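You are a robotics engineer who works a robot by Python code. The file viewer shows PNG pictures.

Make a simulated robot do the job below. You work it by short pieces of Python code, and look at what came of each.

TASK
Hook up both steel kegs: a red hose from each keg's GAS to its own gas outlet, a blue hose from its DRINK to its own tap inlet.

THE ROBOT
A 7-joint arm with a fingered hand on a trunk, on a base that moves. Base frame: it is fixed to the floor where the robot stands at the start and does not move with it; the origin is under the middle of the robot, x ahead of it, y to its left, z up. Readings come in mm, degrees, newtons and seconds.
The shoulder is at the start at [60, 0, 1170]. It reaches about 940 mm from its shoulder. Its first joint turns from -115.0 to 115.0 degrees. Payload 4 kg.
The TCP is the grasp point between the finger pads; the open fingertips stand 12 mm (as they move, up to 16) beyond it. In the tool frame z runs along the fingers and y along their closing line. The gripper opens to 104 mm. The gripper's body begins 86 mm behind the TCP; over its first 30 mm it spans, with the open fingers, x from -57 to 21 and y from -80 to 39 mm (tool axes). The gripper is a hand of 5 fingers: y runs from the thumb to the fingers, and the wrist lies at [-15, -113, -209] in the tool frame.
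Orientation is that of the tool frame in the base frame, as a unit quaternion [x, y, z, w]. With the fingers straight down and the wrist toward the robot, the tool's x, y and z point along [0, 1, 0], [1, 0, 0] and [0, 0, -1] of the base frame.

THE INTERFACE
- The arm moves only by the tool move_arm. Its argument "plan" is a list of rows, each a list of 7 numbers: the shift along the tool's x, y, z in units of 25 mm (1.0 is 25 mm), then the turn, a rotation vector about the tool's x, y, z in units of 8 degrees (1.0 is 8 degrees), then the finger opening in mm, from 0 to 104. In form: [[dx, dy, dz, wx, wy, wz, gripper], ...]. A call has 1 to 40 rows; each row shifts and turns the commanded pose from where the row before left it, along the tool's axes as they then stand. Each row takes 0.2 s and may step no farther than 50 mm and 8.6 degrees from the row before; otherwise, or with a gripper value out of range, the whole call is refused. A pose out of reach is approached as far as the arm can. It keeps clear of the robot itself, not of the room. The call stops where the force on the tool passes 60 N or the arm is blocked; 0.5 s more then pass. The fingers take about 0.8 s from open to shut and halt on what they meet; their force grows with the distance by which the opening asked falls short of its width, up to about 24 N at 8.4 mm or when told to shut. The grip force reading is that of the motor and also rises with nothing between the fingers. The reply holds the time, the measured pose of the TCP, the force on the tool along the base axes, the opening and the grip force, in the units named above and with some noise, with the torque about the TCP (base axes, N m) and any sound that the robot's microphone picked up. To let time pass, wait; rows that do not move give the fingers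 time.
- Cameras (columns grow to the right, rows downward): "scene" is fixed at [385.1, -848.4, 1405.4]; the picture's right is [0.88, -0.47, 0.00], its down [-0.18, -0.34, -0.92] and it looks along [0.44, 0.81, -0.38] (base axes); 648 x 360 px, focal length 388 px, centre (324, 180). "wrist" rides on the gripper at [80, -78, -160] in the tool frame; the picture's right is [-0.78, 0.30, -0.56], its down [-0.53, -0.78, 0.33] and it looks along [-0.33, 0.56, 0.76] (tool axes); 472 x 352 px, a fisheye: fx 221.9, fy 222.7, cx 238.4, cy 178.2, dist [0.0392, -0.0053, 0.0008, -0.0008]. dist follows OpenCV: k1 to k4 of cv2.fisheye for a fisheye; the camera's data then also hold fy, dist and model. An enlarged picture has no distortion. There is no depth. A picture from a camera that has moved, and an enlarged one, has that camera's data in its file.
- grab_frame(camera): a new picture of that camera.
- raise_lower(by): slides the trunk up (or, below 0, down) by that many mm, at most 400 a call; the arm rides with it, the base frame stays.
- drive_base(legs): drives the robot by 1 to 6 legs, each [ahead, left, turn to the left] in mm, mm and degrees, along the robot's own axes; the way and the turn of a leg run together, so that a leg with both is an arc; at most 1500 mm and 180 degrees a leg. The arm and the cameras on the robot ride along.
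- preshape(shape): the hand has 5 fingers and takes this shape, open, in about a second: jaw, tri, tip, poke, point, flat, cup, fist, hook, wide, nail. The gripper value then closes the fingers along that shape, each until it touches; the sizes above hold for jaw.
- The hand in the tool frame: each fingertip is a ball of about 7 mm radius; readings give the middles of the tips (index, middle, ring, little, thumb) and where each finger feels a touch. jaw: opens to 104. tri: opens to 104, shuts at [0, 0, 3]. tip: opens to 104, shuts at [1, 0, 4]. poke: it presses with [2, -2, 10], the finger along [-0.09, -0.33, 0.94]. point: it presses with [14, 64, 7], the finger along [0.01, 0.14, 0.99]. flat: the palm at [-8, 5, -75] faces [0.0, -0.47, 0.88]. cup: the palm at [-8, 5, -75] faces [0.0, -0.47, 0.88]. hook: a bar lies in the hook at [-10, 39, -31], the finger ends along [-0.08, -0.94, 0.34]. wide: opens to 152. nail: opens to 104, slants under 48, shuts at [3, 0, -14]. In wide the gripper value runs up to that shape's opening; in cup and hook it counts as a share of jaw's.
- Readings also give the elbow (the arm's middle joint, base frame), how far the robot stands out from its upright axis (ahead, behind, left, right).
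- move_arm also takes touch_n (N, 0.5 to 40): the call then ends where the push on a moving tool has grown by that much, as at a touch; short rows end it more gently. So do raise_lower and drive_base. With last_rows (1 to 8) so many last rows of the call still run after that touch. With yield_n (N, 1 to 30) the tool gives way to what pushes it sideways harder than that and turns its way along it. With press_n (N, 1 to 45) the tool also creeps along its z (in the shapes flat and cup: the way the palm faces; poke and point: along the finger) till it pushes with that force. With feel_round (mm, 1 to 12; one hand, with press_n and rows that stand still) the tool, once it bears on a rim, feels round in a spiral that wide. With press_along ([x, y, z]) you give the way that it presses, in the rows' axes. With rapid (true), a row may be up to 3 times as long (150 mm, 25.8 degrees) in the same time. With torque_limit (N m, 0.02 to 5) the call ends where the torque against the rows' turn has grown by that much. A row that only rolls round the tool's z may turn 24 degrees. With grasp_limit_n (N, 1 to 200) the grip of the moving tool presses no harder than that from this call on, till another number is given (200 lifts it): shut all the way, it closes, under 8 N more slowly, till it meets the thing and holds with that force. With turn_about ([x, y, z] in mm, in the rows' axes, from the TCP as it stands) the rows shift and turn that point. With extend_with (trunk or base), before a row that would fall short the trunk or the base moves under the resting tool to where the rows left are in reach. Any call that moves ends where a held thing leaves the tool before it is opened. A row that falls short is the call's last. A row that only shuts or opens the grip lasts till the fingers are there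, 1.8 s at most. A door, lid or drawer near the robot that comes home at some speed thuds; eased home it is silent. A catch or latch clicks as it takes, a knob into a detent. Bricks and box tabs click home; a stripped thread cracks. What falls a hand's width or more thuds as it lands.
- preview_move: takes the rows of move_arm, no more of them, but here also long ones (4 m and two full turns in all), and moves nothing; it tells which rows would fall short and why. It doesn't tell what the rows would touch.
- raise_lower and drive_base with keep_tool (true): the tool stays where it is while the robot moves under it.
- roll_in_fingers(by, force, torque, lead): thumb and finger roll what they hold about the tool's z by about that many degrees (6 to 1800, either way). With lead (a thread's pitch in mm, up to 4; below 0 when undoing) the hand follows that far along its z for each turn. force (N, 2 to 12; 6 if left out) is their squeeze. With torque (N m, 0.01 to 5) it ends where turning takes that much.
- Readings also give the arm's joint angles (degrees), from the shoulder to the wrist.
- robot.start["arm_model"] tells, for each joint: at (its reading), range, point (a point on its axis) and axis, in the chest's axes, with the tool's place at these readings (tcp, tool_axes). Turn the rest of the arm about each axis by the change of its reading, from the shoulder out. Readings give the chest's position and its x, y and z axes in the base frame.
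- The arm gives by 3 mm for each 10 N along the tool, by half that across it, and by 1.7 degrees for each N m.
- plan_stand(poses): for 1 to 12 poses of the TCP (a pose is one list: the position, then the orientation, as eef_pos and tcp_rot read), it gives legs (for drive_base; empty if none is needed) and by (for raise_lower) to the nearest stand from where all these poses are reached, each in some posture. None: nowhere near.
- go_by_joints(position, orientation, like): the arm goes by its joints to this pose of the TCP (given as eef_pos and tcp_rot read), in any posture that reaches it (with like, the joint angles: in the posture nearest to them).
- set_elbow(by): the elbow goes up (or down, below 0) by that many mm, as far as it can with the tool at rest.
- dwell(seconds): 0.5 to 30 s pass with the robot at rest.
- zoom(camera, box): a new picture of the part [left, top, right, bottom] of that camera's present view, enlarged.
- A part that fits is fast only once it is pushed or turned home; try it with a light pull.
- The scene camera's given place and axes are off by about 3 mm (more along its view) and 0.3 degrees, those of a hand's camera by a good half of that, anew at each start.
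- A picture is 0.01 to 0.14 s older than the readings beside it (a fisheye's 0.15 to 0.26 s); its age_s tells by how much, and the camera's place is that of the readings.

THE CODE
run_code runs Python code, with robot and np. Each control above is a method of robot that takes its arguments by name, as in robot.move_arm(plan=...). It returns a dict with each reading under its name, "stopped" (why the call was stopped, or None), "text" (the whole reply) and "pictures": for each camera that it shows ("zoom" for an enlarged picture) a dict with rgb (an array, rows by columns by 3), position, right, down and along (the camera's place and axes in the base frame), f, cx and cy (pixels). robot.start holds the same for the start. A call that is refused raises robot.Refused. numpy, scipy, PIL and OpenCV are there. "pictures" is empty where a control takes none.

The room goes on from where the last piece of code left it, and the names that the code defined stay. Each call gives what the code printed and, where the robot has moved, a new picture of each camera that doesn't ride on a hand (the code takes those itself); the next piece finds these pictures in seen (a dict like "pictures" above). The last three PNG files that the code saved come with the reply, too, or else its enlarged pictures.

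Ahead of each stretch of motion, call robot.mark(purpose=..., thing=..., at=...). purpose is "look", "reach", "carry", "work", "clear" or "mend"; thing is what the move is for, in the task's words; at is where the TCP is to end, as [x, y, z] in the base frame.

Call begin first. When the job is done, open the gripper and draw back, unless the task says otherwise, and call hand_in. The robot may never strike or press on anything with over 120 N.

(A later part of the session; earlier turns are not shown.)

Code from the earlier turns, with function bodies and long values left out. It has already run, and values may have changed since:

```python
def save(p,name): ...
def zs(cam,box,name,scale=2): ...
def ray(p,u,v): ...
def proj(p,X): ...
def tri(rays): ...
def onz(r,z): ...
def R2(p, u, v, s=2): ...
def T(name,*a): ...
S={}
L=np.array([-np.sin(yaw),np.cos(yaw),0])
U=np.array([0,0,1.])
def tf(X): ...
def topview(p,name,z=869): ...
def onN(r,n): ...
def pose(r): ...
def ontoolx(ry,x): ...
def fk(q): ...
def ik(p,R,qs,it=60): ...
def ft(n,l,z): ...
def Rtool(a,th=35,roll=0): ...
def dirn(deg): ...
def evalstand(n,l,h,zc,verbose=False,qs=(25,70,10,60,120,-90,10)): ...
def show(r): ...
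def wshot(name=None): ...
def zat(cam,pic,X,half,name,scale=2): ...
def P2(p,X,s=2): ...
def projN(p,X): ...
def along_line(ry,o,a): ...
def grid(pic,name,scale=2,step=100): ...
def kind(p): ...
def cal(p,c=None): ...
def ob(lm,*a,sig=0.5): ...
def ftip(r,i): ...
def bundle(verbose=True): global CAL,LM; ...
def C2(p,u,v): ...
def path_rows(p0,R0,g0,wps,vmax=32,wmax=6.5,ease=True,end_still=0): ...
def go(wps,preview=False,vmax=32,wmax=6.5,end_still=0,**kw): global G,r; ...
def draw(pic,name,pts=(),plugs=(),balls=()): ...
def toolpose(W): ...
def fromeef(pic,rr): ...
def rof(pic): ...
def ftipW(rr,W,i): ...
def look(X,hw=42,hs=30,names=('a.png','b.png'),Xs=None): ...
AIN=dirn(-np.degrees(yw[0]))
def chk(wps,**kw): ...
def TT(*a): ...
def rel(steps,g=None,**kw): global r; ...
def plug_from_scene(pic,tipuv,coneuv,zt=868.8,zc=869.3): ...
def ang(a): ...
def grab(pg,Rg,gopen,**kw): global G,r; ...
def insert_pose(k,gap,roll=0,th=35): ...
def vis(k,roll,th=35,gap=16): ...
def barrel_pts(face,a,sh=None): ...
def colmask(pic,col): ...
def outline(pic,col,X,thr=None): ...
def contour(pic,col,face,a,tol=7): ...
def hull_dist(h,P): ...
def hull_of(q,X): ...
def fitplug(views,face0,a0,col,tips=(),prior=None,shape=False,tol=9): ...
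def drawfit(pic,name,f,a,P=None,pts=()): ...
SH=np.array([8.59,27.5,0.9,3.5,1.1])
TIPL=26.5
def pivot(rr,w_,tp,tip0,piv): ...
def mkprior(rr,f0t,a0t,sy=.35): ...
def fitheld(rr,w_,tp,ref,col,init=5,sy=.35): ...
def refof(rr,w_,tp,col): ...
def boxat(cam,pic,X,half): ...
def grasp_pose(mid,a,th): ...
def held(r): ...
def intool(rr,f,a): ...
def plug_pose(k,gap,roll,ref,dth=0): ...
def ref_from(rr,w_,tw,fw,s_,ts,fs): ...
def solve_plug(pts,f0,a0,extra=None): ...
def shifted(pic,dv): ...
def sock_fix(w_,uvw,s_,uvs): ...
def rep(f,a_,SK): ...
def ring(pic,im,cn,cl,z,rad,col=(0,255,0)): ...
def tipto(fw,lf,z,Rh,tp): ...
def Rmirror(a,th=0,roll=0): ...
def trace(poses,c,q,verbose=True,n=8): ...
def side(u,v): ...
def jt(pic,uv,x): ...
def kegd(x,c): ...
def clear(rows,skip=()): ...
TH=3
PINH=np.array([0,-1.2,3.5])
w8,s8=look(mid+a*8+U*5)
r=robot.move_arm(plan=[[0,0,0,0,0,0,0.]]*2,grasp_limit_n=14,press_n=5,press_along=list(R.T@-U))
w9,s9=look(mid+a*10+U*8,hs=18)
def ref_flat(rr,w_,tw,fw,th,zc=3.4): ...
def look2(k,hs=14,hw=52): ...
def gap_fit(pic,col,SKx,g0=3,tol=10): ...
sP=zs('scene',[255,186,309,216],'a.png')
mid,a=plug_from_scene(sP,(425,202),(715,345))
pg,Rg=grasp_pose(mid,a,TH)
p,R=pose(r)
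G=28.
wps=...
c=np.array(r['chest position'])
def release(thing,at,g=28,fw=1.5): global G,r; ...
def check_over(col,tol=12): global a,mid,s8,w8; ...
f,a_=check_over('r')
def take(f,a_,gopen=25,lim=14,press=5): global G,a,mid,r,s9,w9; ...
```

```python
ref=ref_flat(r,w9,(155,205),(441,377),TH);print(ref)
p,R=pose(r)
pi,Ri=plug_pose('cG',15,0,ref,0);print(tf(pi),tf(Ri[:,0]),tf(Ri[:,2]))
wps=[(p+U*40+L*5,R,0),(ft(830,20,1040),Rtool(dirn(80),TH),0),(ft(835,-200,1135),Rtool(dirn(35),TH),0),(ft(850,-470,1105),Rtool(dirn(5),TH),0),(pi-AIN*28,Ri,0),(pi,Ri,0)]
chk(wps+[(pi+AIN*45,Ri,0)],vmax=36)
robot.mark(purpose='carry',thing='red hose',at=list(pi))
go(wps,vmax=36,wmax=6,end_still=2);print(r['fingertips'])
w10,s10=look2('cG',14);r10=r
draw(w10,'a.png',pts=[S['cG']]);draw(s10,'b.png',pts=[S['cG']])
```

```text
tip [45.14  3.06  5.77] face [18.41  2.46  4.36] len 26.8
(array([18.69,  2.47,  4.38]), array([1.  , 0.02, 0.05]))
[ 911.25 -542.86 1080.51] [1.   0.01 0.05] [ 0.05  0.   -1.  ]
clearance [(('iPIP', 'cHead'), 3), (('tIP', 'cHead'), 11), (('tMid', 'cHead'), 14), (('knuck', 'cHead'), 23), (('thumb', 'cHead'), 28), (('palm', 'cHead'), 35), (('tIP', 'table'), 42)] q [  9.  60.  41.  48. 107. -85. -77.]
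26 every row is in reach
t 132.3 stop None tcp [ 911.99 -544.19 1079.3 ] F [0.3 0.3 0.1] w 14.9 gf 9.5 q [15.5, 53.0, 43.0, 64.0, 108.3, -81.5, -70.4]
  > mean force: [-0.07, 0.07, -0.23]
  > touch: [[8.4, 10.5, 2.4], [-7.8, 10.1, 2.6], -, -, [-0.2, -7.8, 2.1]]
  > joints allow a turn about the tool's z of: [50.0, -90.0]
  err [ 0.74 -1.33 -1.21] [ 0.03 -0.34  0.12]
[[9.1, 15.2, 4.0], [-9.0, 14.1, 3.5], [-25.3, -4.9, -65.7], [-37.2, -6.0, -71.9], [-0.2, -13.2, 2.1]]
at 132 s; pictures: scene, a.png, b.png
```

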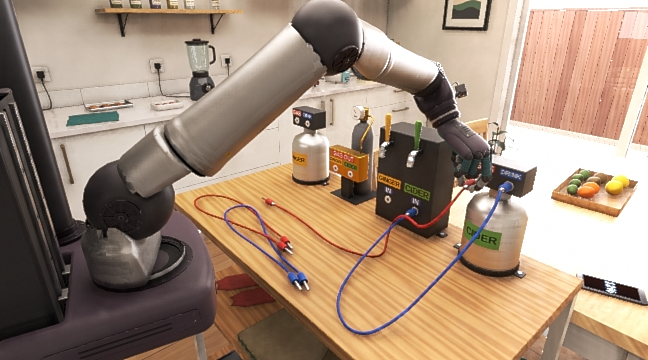

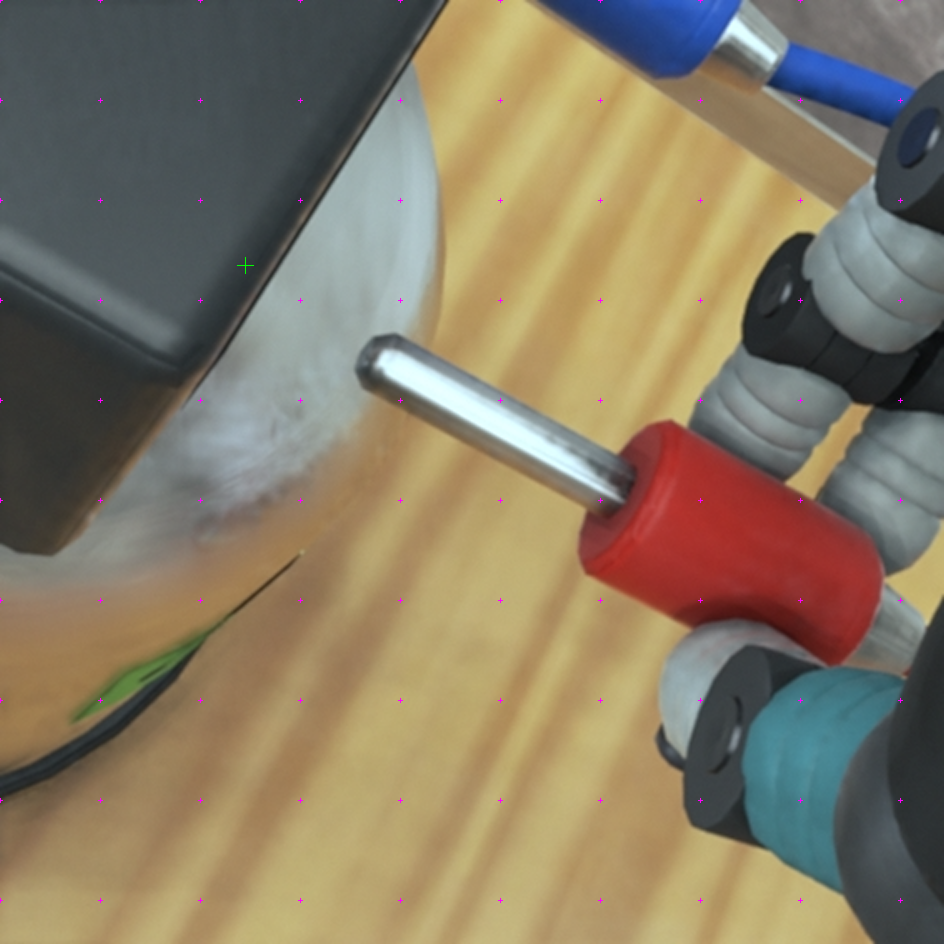

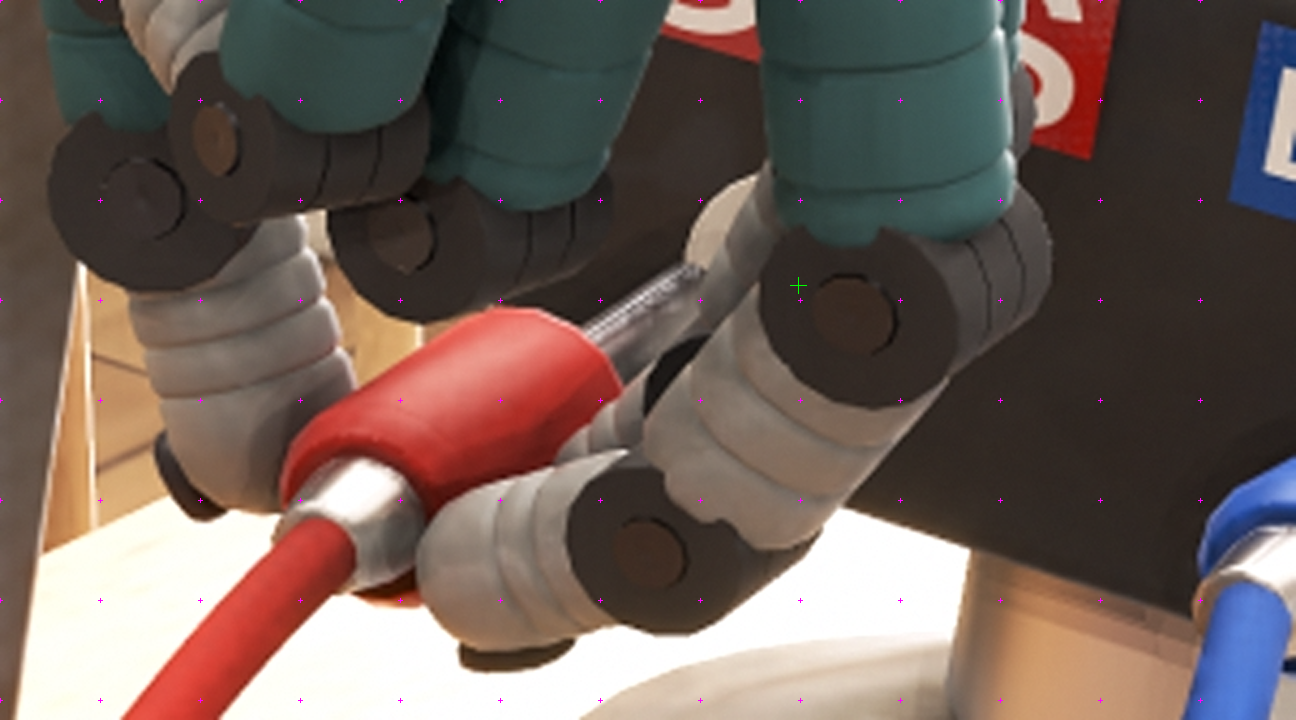

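```python
p,R=pose(r);SK=S['cG']-U*0.25
f,a_=solve_plug([(w10,388,364,26.5,2),(w10,615,492,0,3),(s10,698,298,26.5,6),(s10,318,546,-37,6)],p+R@ref[0],R@ref[1]);d=rep(f,a_,SK);print(*intool(r,f,a_))
f2,a2,Ps=fitplug([w10,s10],f,a_,'r',tips=[(w10,388,364)]*10,tol=6);rep(f2,a2,SK)
print('by the grip alone');rep(p+R@ref[0],R@ref[1],SK);print(pivot(r,w10,(388,364),ref[0]+ref[1]*TIPL,PINH))
print(tf(toolpose(wshot())[0]-p))
w10b,s10b=look2('cG',14);drawfit(w10b,'a.png',f2,a2,pts=[SK,ft(975.07,-519.5,1116),ft(975.06,-520,1059)]);drawfit(s10b,'b.png',f2,a2,pts=[SK,f2-a2*37])
```

```text
resid [-0.2 -0.8  0.3 -1.3 -2.9  0.5 -0.9  0.2]
ball centre from socket (fwd,left,up) [-16.12   2.16   2.4 ] pitch 3.2 yaw 3.7
face [20.03  0.75  2.67] tip [46.51 -0.3   2.75] th 0.2 yaw -2.3
ball centre from socket (fwd,left,up) [-17.11   1.67   2.28] pitch 3.3 yaw 2.9
by the grip alone
ball centre from socket (fwd,left,up) [-17.22  -1.23  -0.69] pitch 0.3 yaw 0.1
(np.float64(0.3290637388221118), np.float64(-5.500000000000016), array([44.72,  3.06, 10.08]))
[ 1.06 -0.49 -0.29]
at 133 s; pictures: a.png, b.png
```

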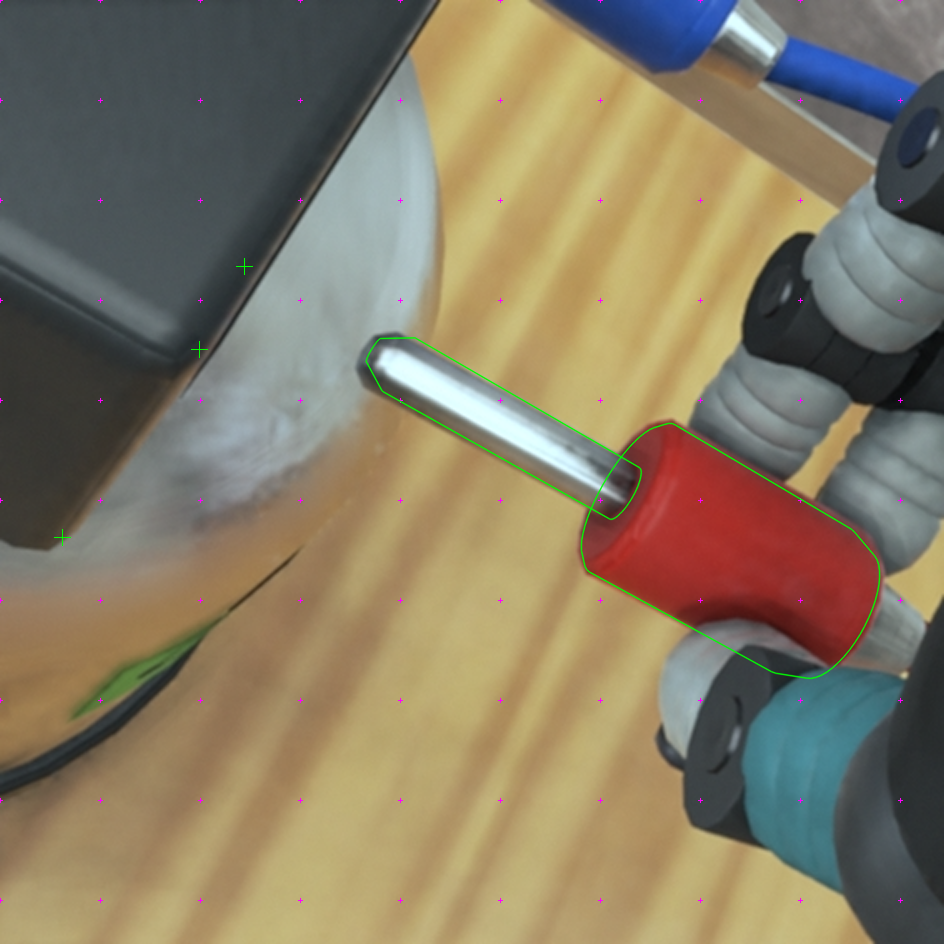

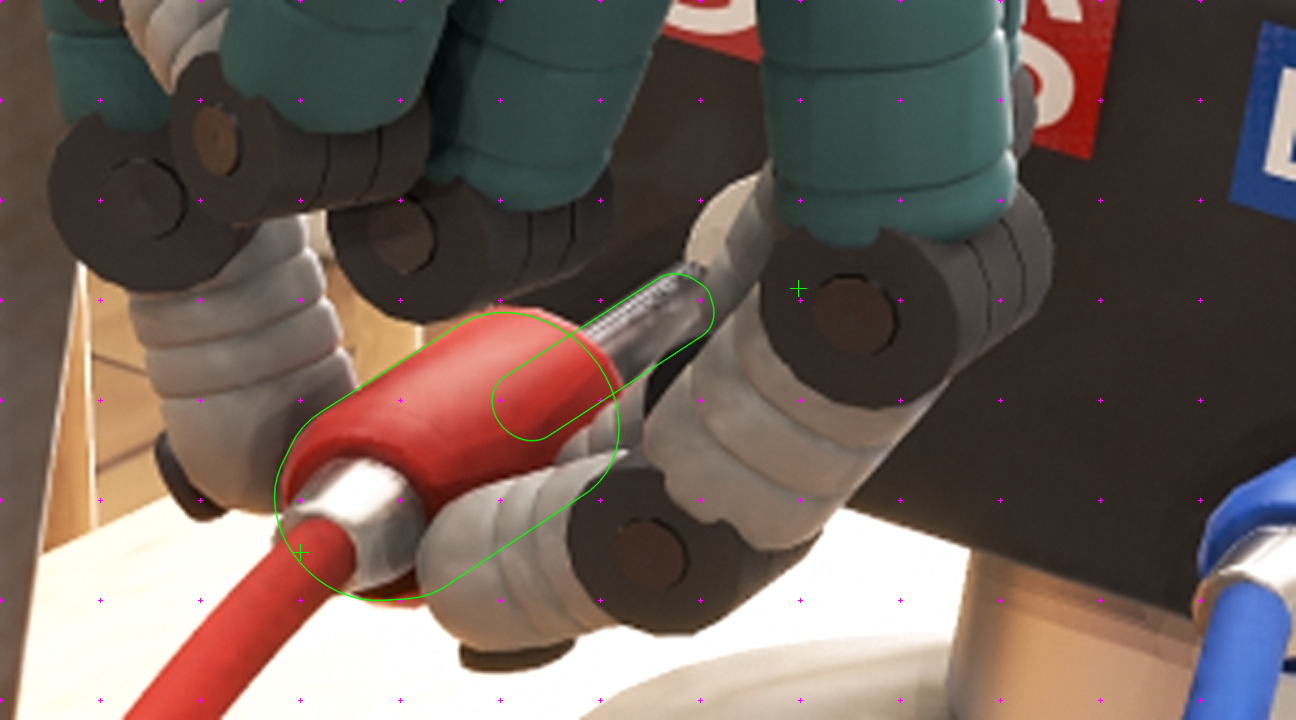

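```python
robot.mark(purpose='work',thing='red hose',at=list(pi+AIN*45))
rel([(4,-.7,-1.4),(4,-.6,-1.0),(4,0,0),(4,0,0),(4,0,0),(3.5,0.6,0.6),(3.5,0.6,0.7),(2,0.3,0.4)],touch_n=4)
w11,s11=look2('cG',14);draw(w11,'a.png',pts=[SK]);draw(s11,'b.png',pts=[SK])
```

```text
t 134.8 stop stopped in row 8: the force on the tool changed by as much as was asked; the commanded pose now lies on the row's line, as far along as the tool got tcp [ 935.89 -544.58 1077.2 ] F [-1.   0.1  1.6] w 14.8 gf 12.4 q [12.7, 56.6, 42.3, 56.7, 107.6, -83.0, -73.4]
  > touch: [[9.3, 10.4, 2.6], [-6.0, 9.7, 3.0], -, -, [1.5, -8.0, 3.2]]
  > joints allow a turn about the tool's z of: [40.0, -90.0]
  > stopped in row 8: the force on the tool changed by as much as was asked; the commanded pose now lies on the row's line, as far along as the tool got
at 135 s; pictures: scene, a.png, b.png
```

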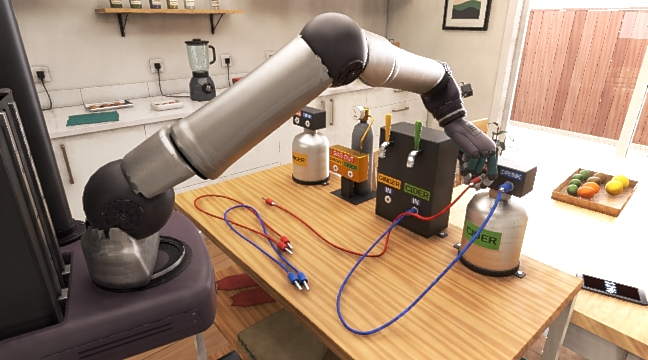

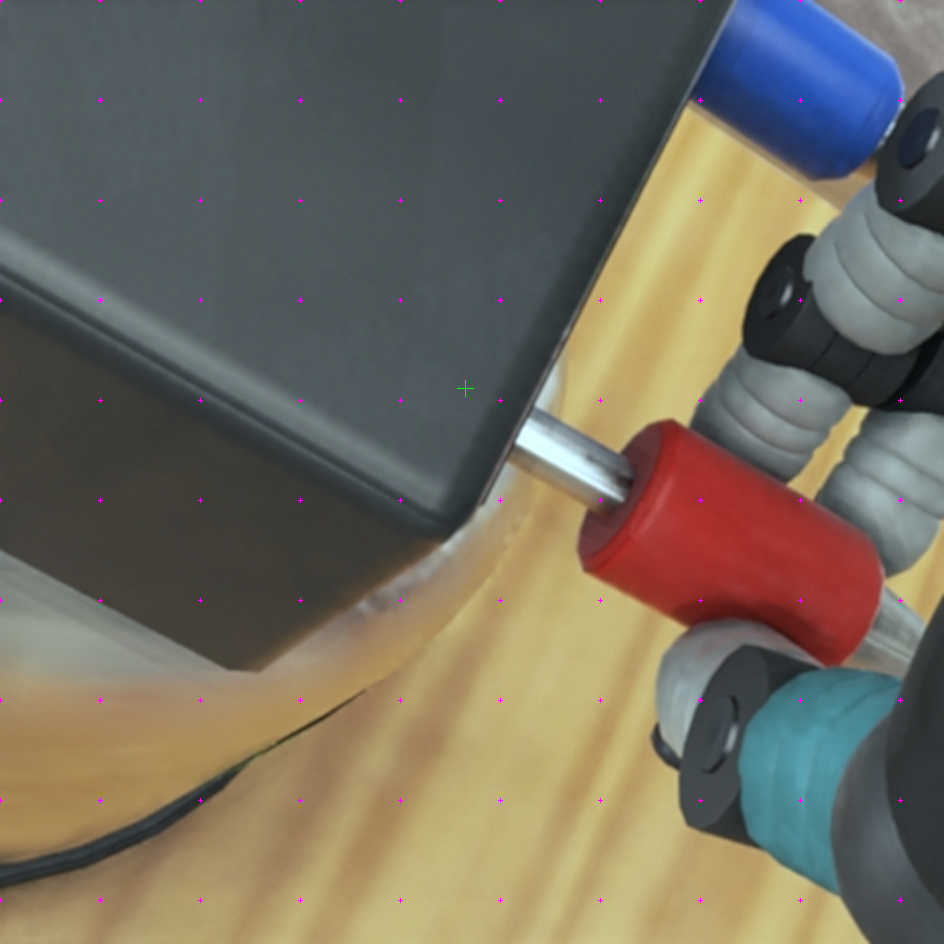

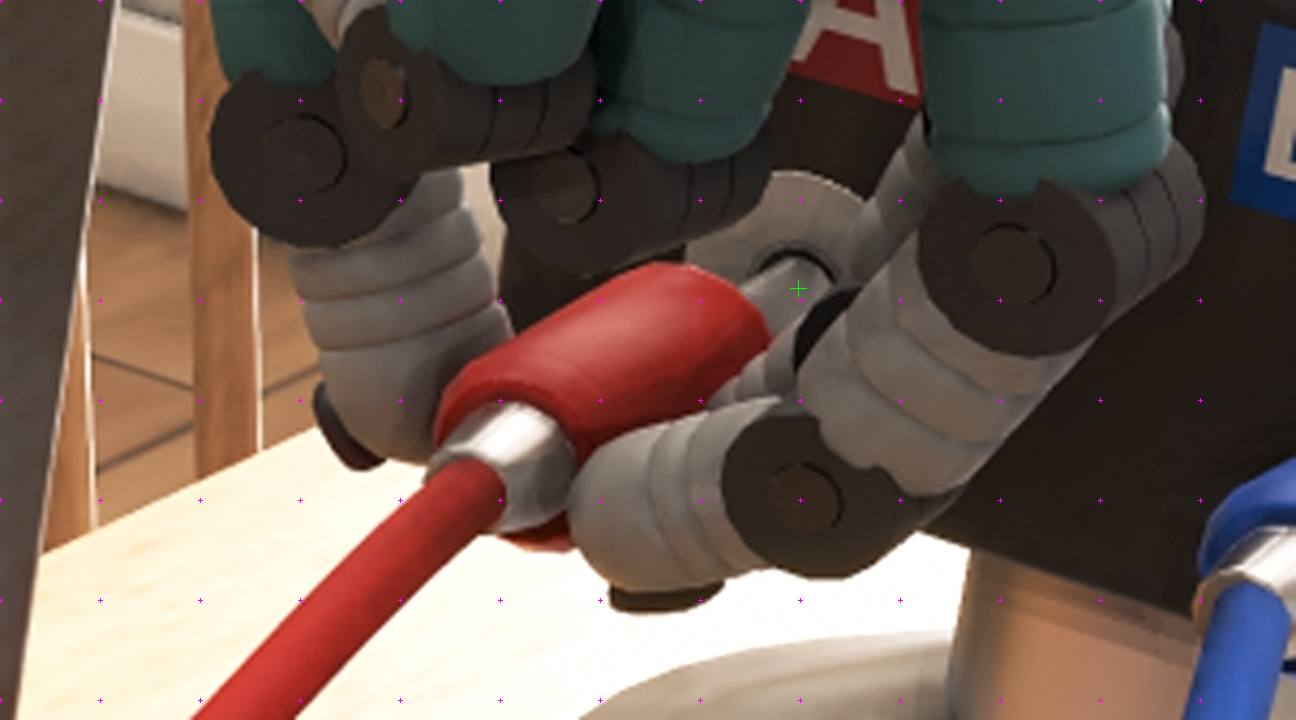

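```python
def press_home(k,col,dist,lf=0,up=0):
    global w11,s11
    n=int(np.ceil((dist-4)/3.2));st=(dist-4)/n
    rel([(0,0,0),(2,lf/2,up/2),(2,lf/2,up/2)]+[(st,0,0)]*n+[(0,0,0)],touch_n=26,grasp_limit_n=200);print(r['fingertips'])
    w11,s11=look2(k,14);f,a_,Ps=gap_fit(s11,col,SK,1.5);drawfit(s11,'b.png',f,a_,Ps[0],pts=[f-a_*37,SK]);draw(w11,'a.png')
press_home('cG','r',28,1.2,1.4)
```

```text
t 137.6 stop None tcp [ 957.81 -544.21 1078.4 ] F [-16.9   2.8   0.7] w 11.4 gf 23.7 q [8.8, 61.3, 41.6, 46.4, 106.9, -85.5, -77.5]
  > touch: [[8.5, 9.9, 2.8], [-8.8, 10.2, 3.0], -, -, [-5.5, -7.7, 2.4]]
  > joints allow a turn about the tool's z of: [20.0, -90.0]
[[8.0, 12.1, 2.7], [-9.0, 11.3, 2.5], [-25.3, -4.9, -65.7], [-37.2, -6.0, -71.9], [-4.7, -12.1, 1.8]]
gap 3.0
at 138 s; pictures: scene, b.png, a.png
```

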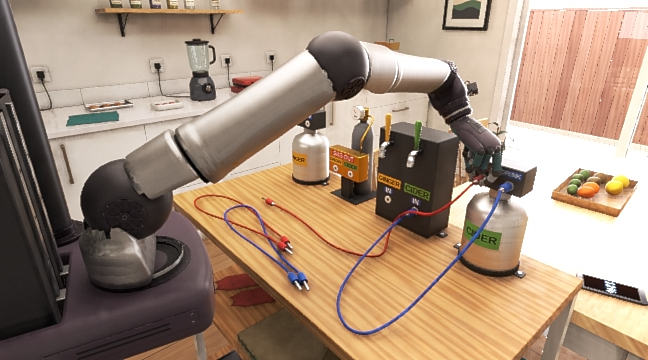

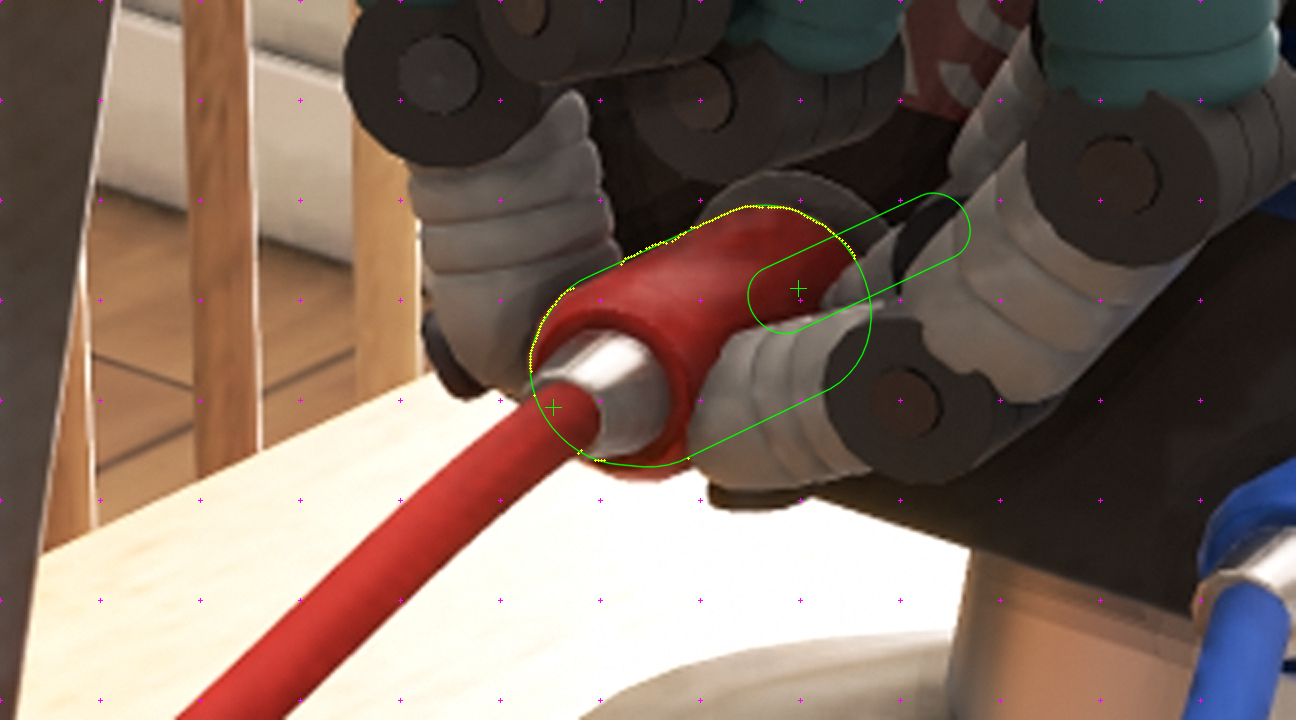

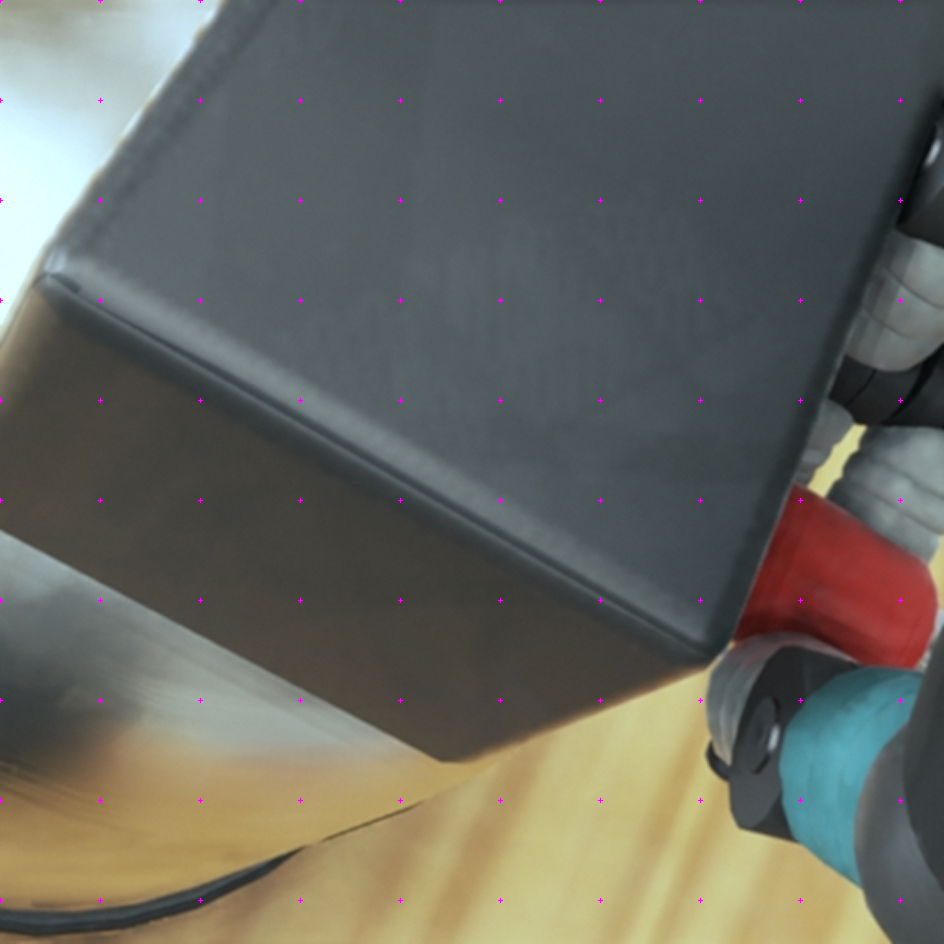

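```python
robot.mark(purpose='work',thing='red hose',at=list(ft(956,-544,1079)))
rel([(-4,0,0,0),(-4,0,0,23),(-3.5,0,0,23),(-3.5,0,0,23),(0,0,0,0),(0,0,0,0)]);print(r['fingertips'])
rel([(3.3,0,0)]*4+[(0,0,0)]*2,touch_n=26);print(r['fingertips'])
w11,s11=look2('cG',14);f,a_,Ps=gap_fit(s11,'r',SK,1);drawfit(s11,'b.png',f,a_,Ps[0],pts=[f-a_*37,SK])
```

```text
t 140.0 stop None tcp [ 949.25 -544.42 1078.4 ] F [-1.5  0.   0.2] w 7.9 gf 24.6 q [11.0, 58.6, 42.2, 52.1, 107.2, -84.1, -75.2]
  > mean force: [-0.54, -0.54, 0.3]
  > touch: [[9.7, 9.9, 4.4], [-6.6, 5.6, 2.9], -, -, [-0.2, -8.2, 3.1]]
  > joints allow a turn about the tool's z of: [30.0, -90.0]
[[10.1, 14.5, 5.3], [-10.2, 10.2, 3.8], [-24.6, -7.5, -59.3], [-36.2, -8.3, -65.3], [-0.2, -12.5, 2.8]]
t 141.4 stop None tcp [ 954.65 -545.95 1078.3 ] F [-16.7   1.8   1.4] w 7.0 gf 24.1 q [9.4, 60.7, 41.8, 47.8, 106.9, -85.4, -77.1]
  > mean force: [-17.36, -2.42, 1.93]
  > touch: [[7.3, 9.7, 4.6], [-10.1, 6.0, 3.1], -, -, [-3.3, -8.6, 3.1]]
  > joints allow a turn about the tool's z of: [20.0, -90.0]
  > heard: snap
[[8.2, 13.8, 5.4], [-12.3, 8.5, 3.2], [-25.1, -5.2, -66.6], [-37.3, -5.5, -70.3], [-2.8, -13.2, 3.5]]
gap -0.2
at 141 s; pictures: scene, b.png
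```

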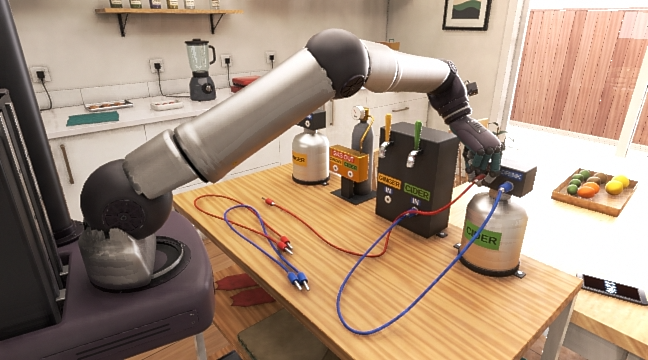

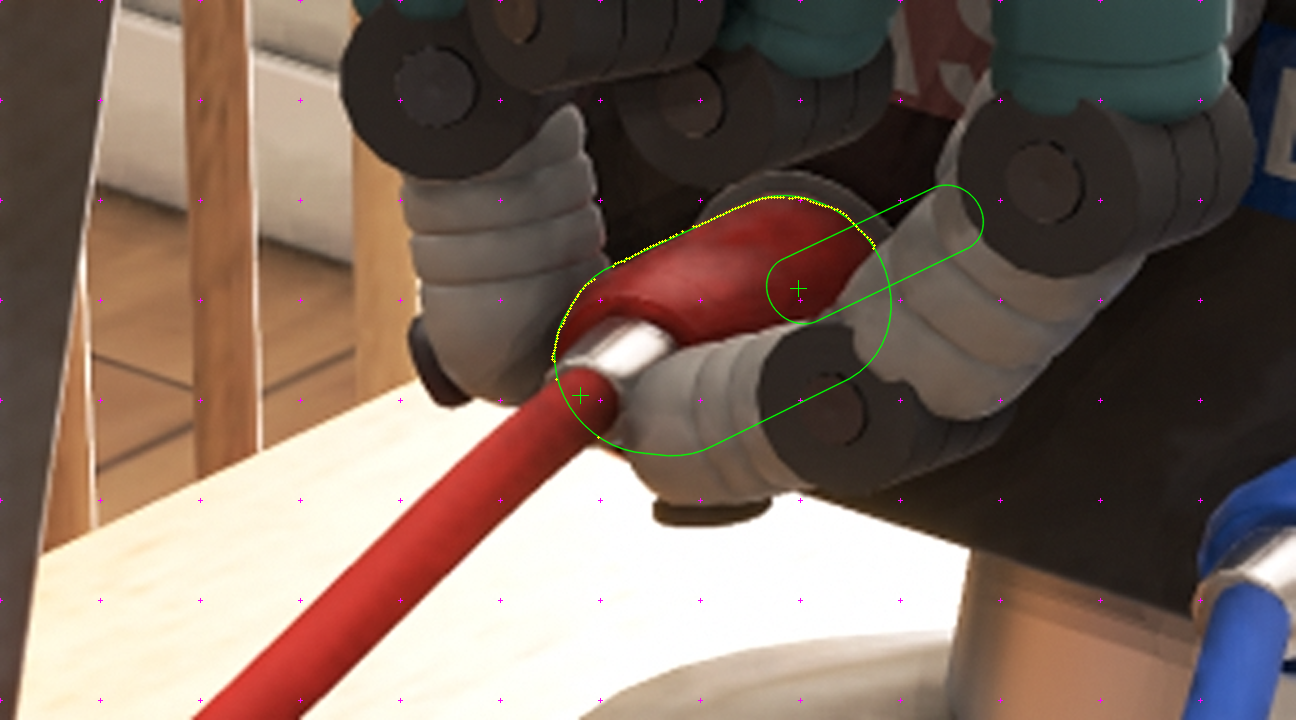

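```python
print(PINH,TIPL,SH,{k:tf(v) for k,v in S.items()})
```

```text
[ 0.  -1.2  3.5] 26.5 [ 8.59 27.5   0.9   3.5   1.1 ] {'mG': array([980.66, -60.79, 958.45]), 'mC': array([ 979.79, -128.8 ,  958.55]), 'tG': array([ 978.2 , -282.71,  928.67]), 'tC': array([ 977.24, -376.68,  928.66]), 'cG': array([ 974.66, -545.69, 1077.11]), 'cD': array([ 973.93, -603.65, 1077.15]), 'gG': array([ 982.5 ,  139.42, 1075.96]), 'gD': array([ 982.  ,   81.54, 1076.07])}
at 141 s; pictures: none, as the robot has not moved
```

```python
p,R=pose(r)
robot.mark(purpose='work',thing='red hose',at=list(p-AIN*12.5))
rel([(-4,0,0),(-4,0,0),(-4.5,0,0),(0,0,0),(0,0,0),(0,0,0)])
w11,s11=look2('cG',14);SK=S['cG'] if 'SK' not in globals() else SK
f,a_,Ps=gap_fit(s11,'r',SK,0.5);drawfit(s11,'b.png',f,a_,Ps[0],pts=[f-a_*37,SK]);draw(w11,'a.png')
```

```text
t 142.7 stop None tcp [ 951.51 -544.42 1079.5 ] F [ 5.6 -1.2 -0.7] w 6.6 gf 24.1 q [10.8, 58.7, 42.2, 51.8, 107.0, -84.0, -75.2]
  > mean force: [4.51, 0.07, 0.87]
  > touch: [[8.8, 10.2, 4.2], [-10.9, 5.1, 2.2], -, -, [-1.2, -7.8, 4.2]]
  > joints allow a turn about the tool's z of: [30.0, -90.0]
gap 0.3
at 143 s; pictures: scene, b.png, a.png
```

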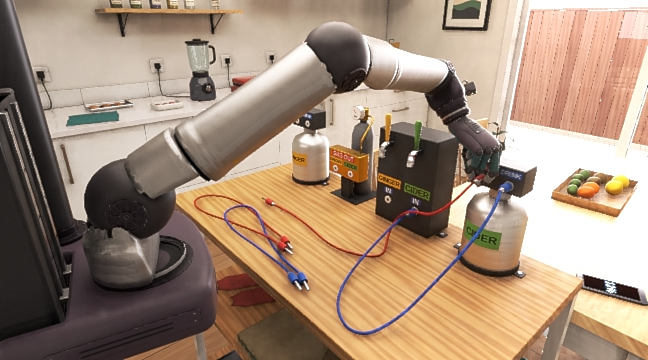

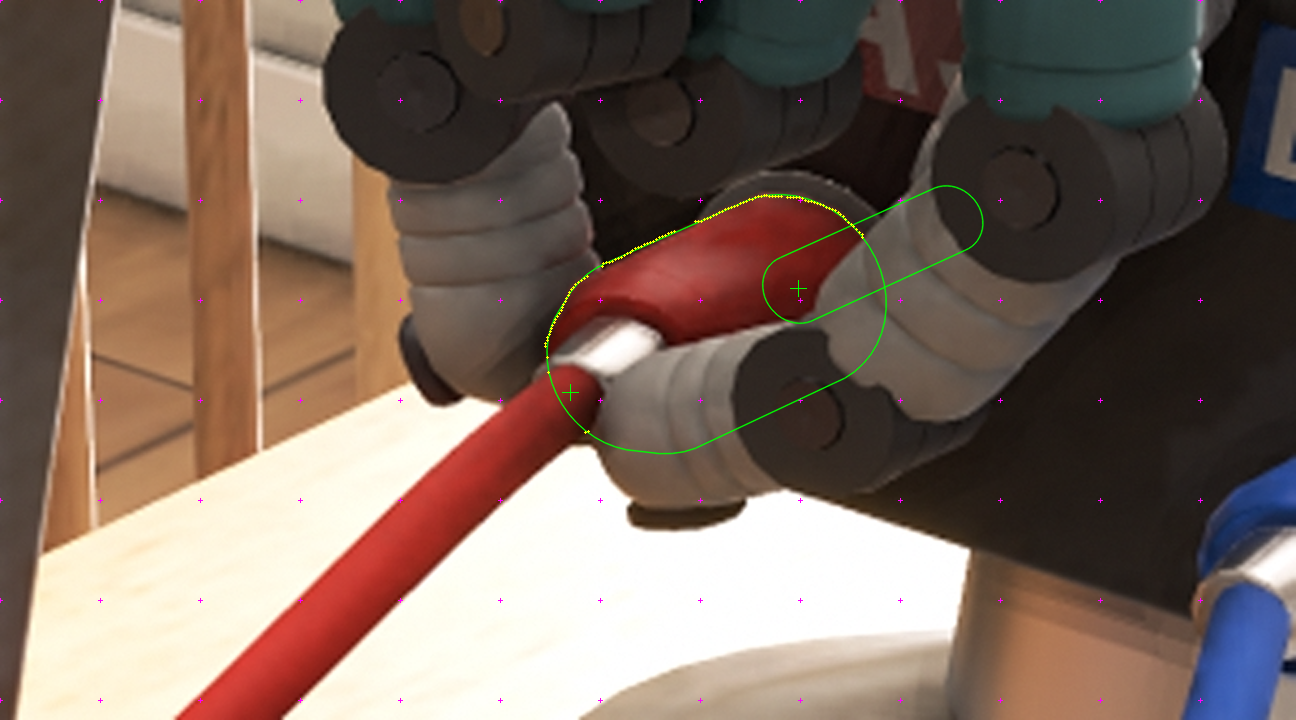

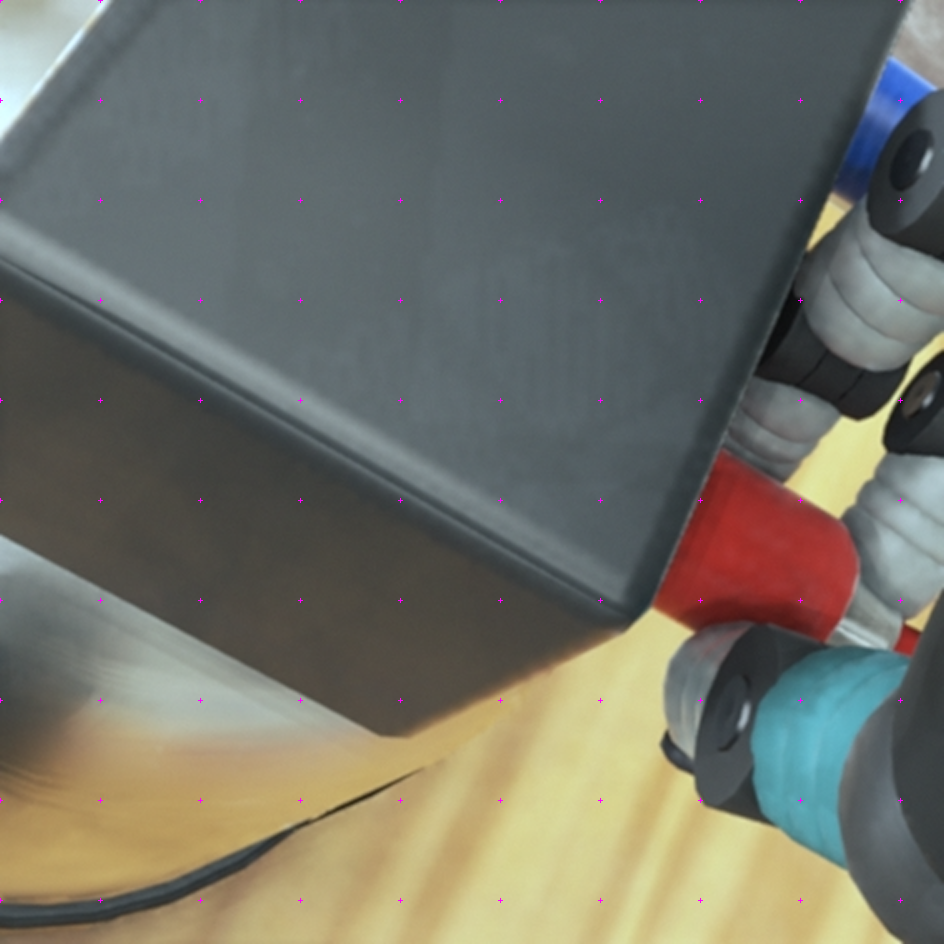

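```python
s=robot.grab_frame(camera='scene')['pictures']['scene']
z1=zat('scene',cal(s),ft(783,27,869),13,'a.png');draw(z1,'a.png')
z2=zat('scene',cal(s),ft(650,-255,869),35,'b.png');draw(z2,'b.png')
topview(cal(s),'c.png')
```

```text
at 143 s; pictures: a.png, b.png, c.png
```

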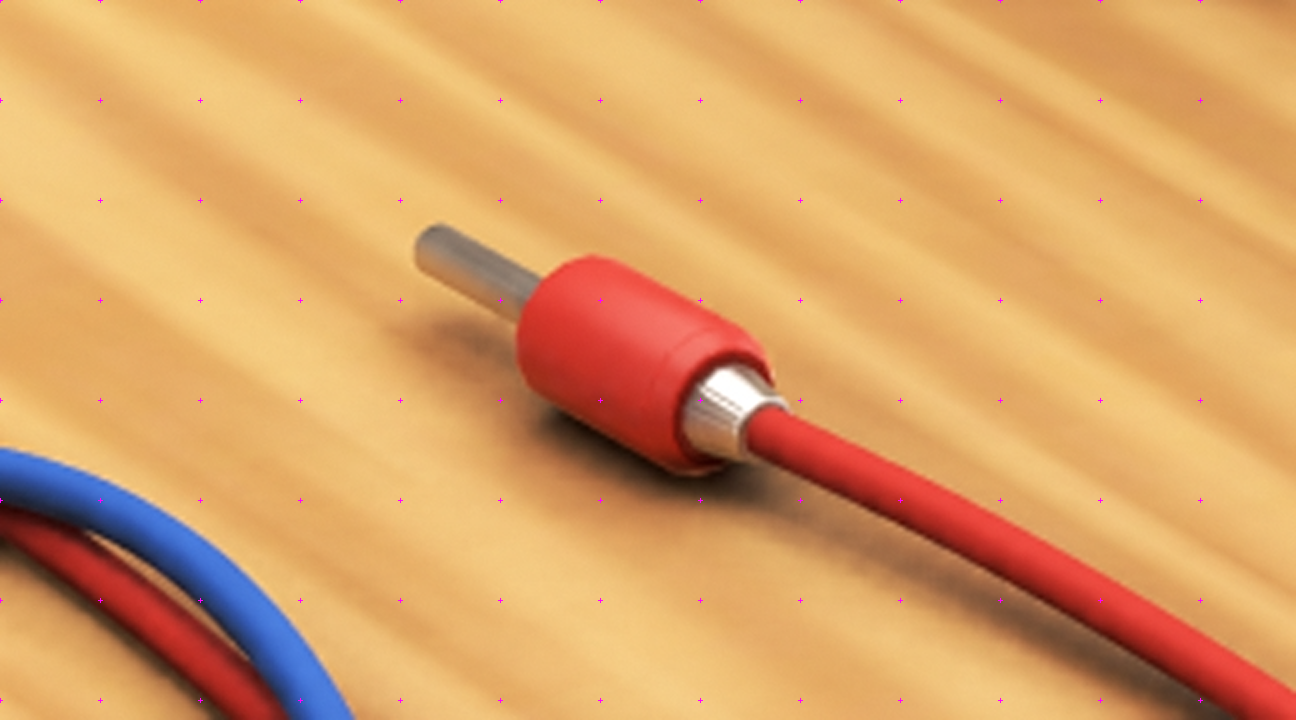

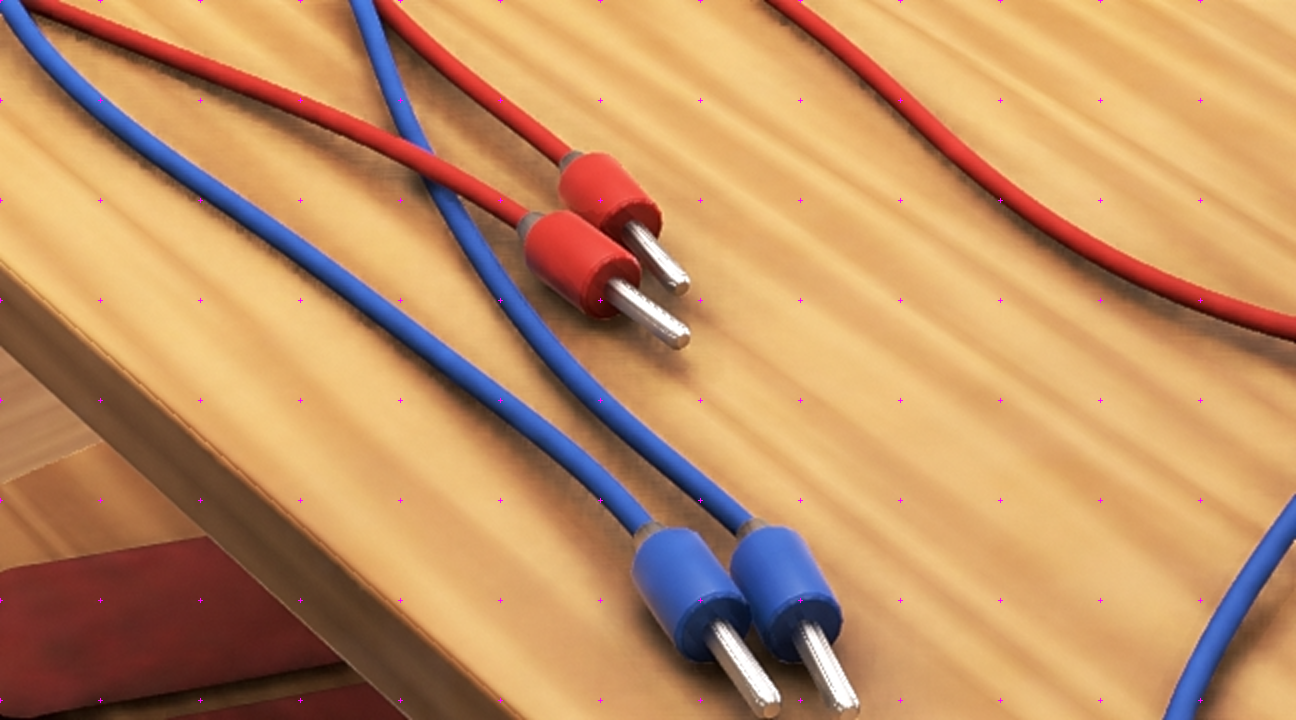

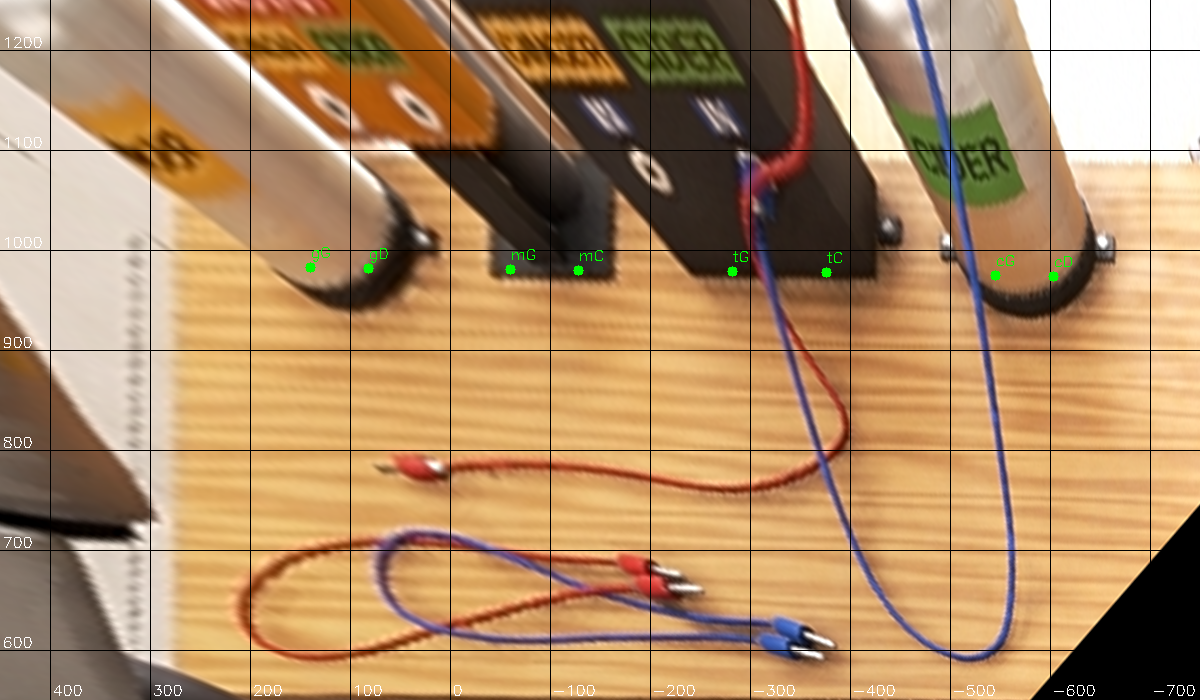

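```python
mid,a=plug_from_scene(z1,(440,250),(765,430))
f,a_,Ps=fitplug([z1],mid+a*14,a,'r',tips=[(z1,441,250)],prior=lambda f,a:np.tile([(f[2]-869.2)/1.,a[2]*57/1.],40))
print(tf(f-a_*13.75),ang(a_));drawfit(z1,'a.png',f,a_,Ps[0])
mid=f-a_*13.75;mid[2]=869;a=a_*[1,1,0];a/=np.linalg.norm(a)
pg,Rg=grasp_pose(mid,a,TH)
p,R=pose(r)
c=np.array(r['chest position']);q=np.array(r['joint angles'])
d=L*435
p1=p-AIN*22+U*32
p2=ft(800,-490,1080);R2=Rtool(dirn(45),TH)
q2=trace([('p1',p1,R),('p2',p2,R2)],c,q)
q3=trace([('over',pg+U*22,Rg),('ins',*insert_pose('mC',15,-10,TH))],c+d,q2)
```

```text
mid [781.18  24.4  869.  ] dir 91.1 len 64.5
[780.82  24.26 869.22] 91.81537108771495
p1 [ 14.  54.  45.  57. 108. -86. -75.] 0.0 0.0 elbow [ 561. -492. 1375.] wrist [ 901. -431. 1319.]
p2 [ 45.  35.  63. 107. 101. -50. -88.] 0.0 0.0 elbow [ 414. -533. 1457.] wrist [ 701. -428. 1288.]
over [ 40.  58.  50. 115.  51. -23. -88.] 0.0 0.0 elbow [ 486. -167. 1355.] wrist [ 669.   -9. 1102.]
ins [ 13.  67.  42.  66.  90. -82. -56.] 0.0 0.0 elbow [ 595.  -73. 1307.] wrist [ 893.   20. 1148.]
at 143 s; pictures: a.png
```

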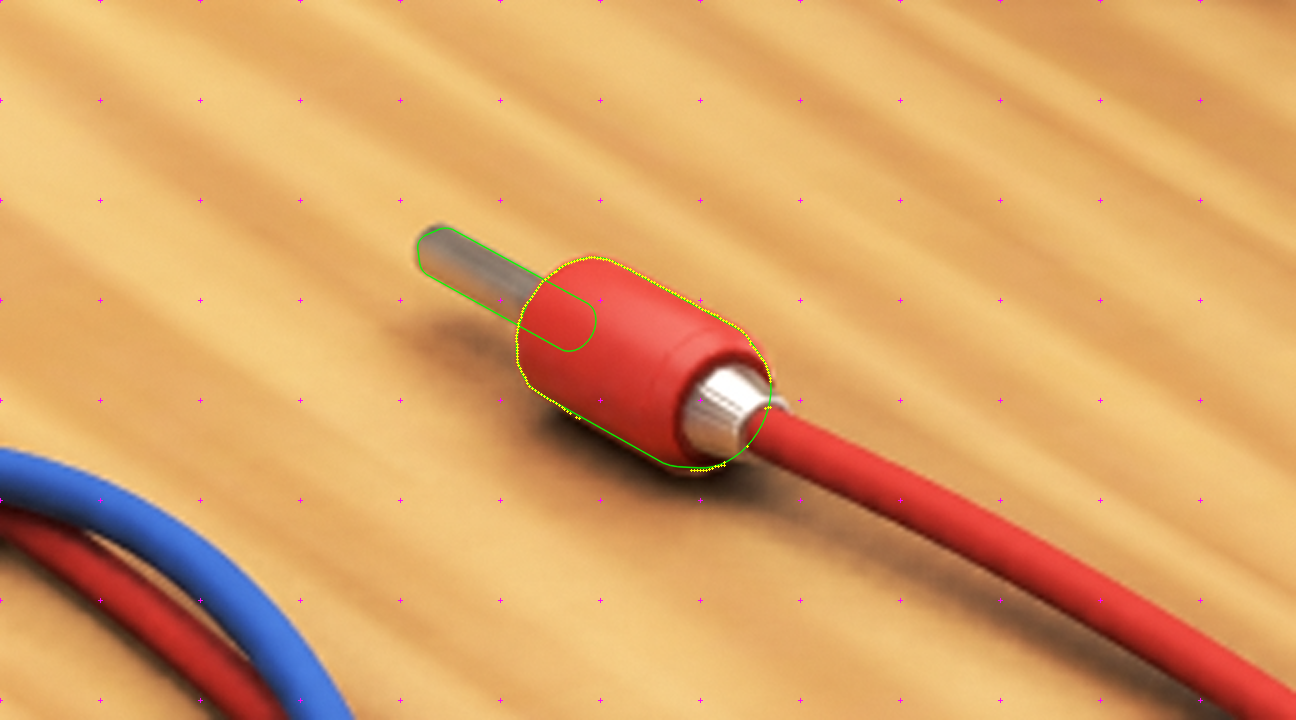

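```python
p,R=pose(r)
p2=ft(800,-470,1070);R2=Rtool(dirn(50),TH)
wps=[(p-AIN*22+U*32,R,24),(ft(880,-535,1110),Rtool(dirn(12),TH),24),(p2,R2,25)]
chk(wps)
release('red hose',p2,g=23.5)
go(wps,vmax=36)
W=wshot('a.png')
```

```text
clearance [(('iPIP', 'cHead'), 17), (('tIP', 'cHead'), 22), (('tMid', 'cHead'), 30), (('knuck', 'cHead'), 38), (('thumb', 'cHead'), 45), (('palm', 'cHead'), 54), (('cuff', 'tapC'), 55)] q [ 42.  34.  61. 109. 101. -46. -89.]
11 every row is in reach
t 143.7 stop None tcp [ 950.79 -545.79 1080.6 ] F [-1.  -0.4  0. ] w 25.0 gf 0.1 q [10.7, 58.9, 42.2, 51.4, 107.0, -84.2, -75.6]
  > joints allow a turn about the tool's z of: [30.0, -90.0]
t 147.2 stop None tcp [ 799.8  -471.34 1068.2 ] F [ 0.1  0.1 -0.1] w 25.1 gf 0.1 q [40.5, 32.3, 58.0, 108.5, 102.3, -44.0, -90.4]
  > joints allow a turn about the tool's z of: [310.0, -60.0]
  err [-0.2  -1.34 -1.8 ] [0.11 0.11 0.24]
at 147 s; pictures: scene, a.png
```

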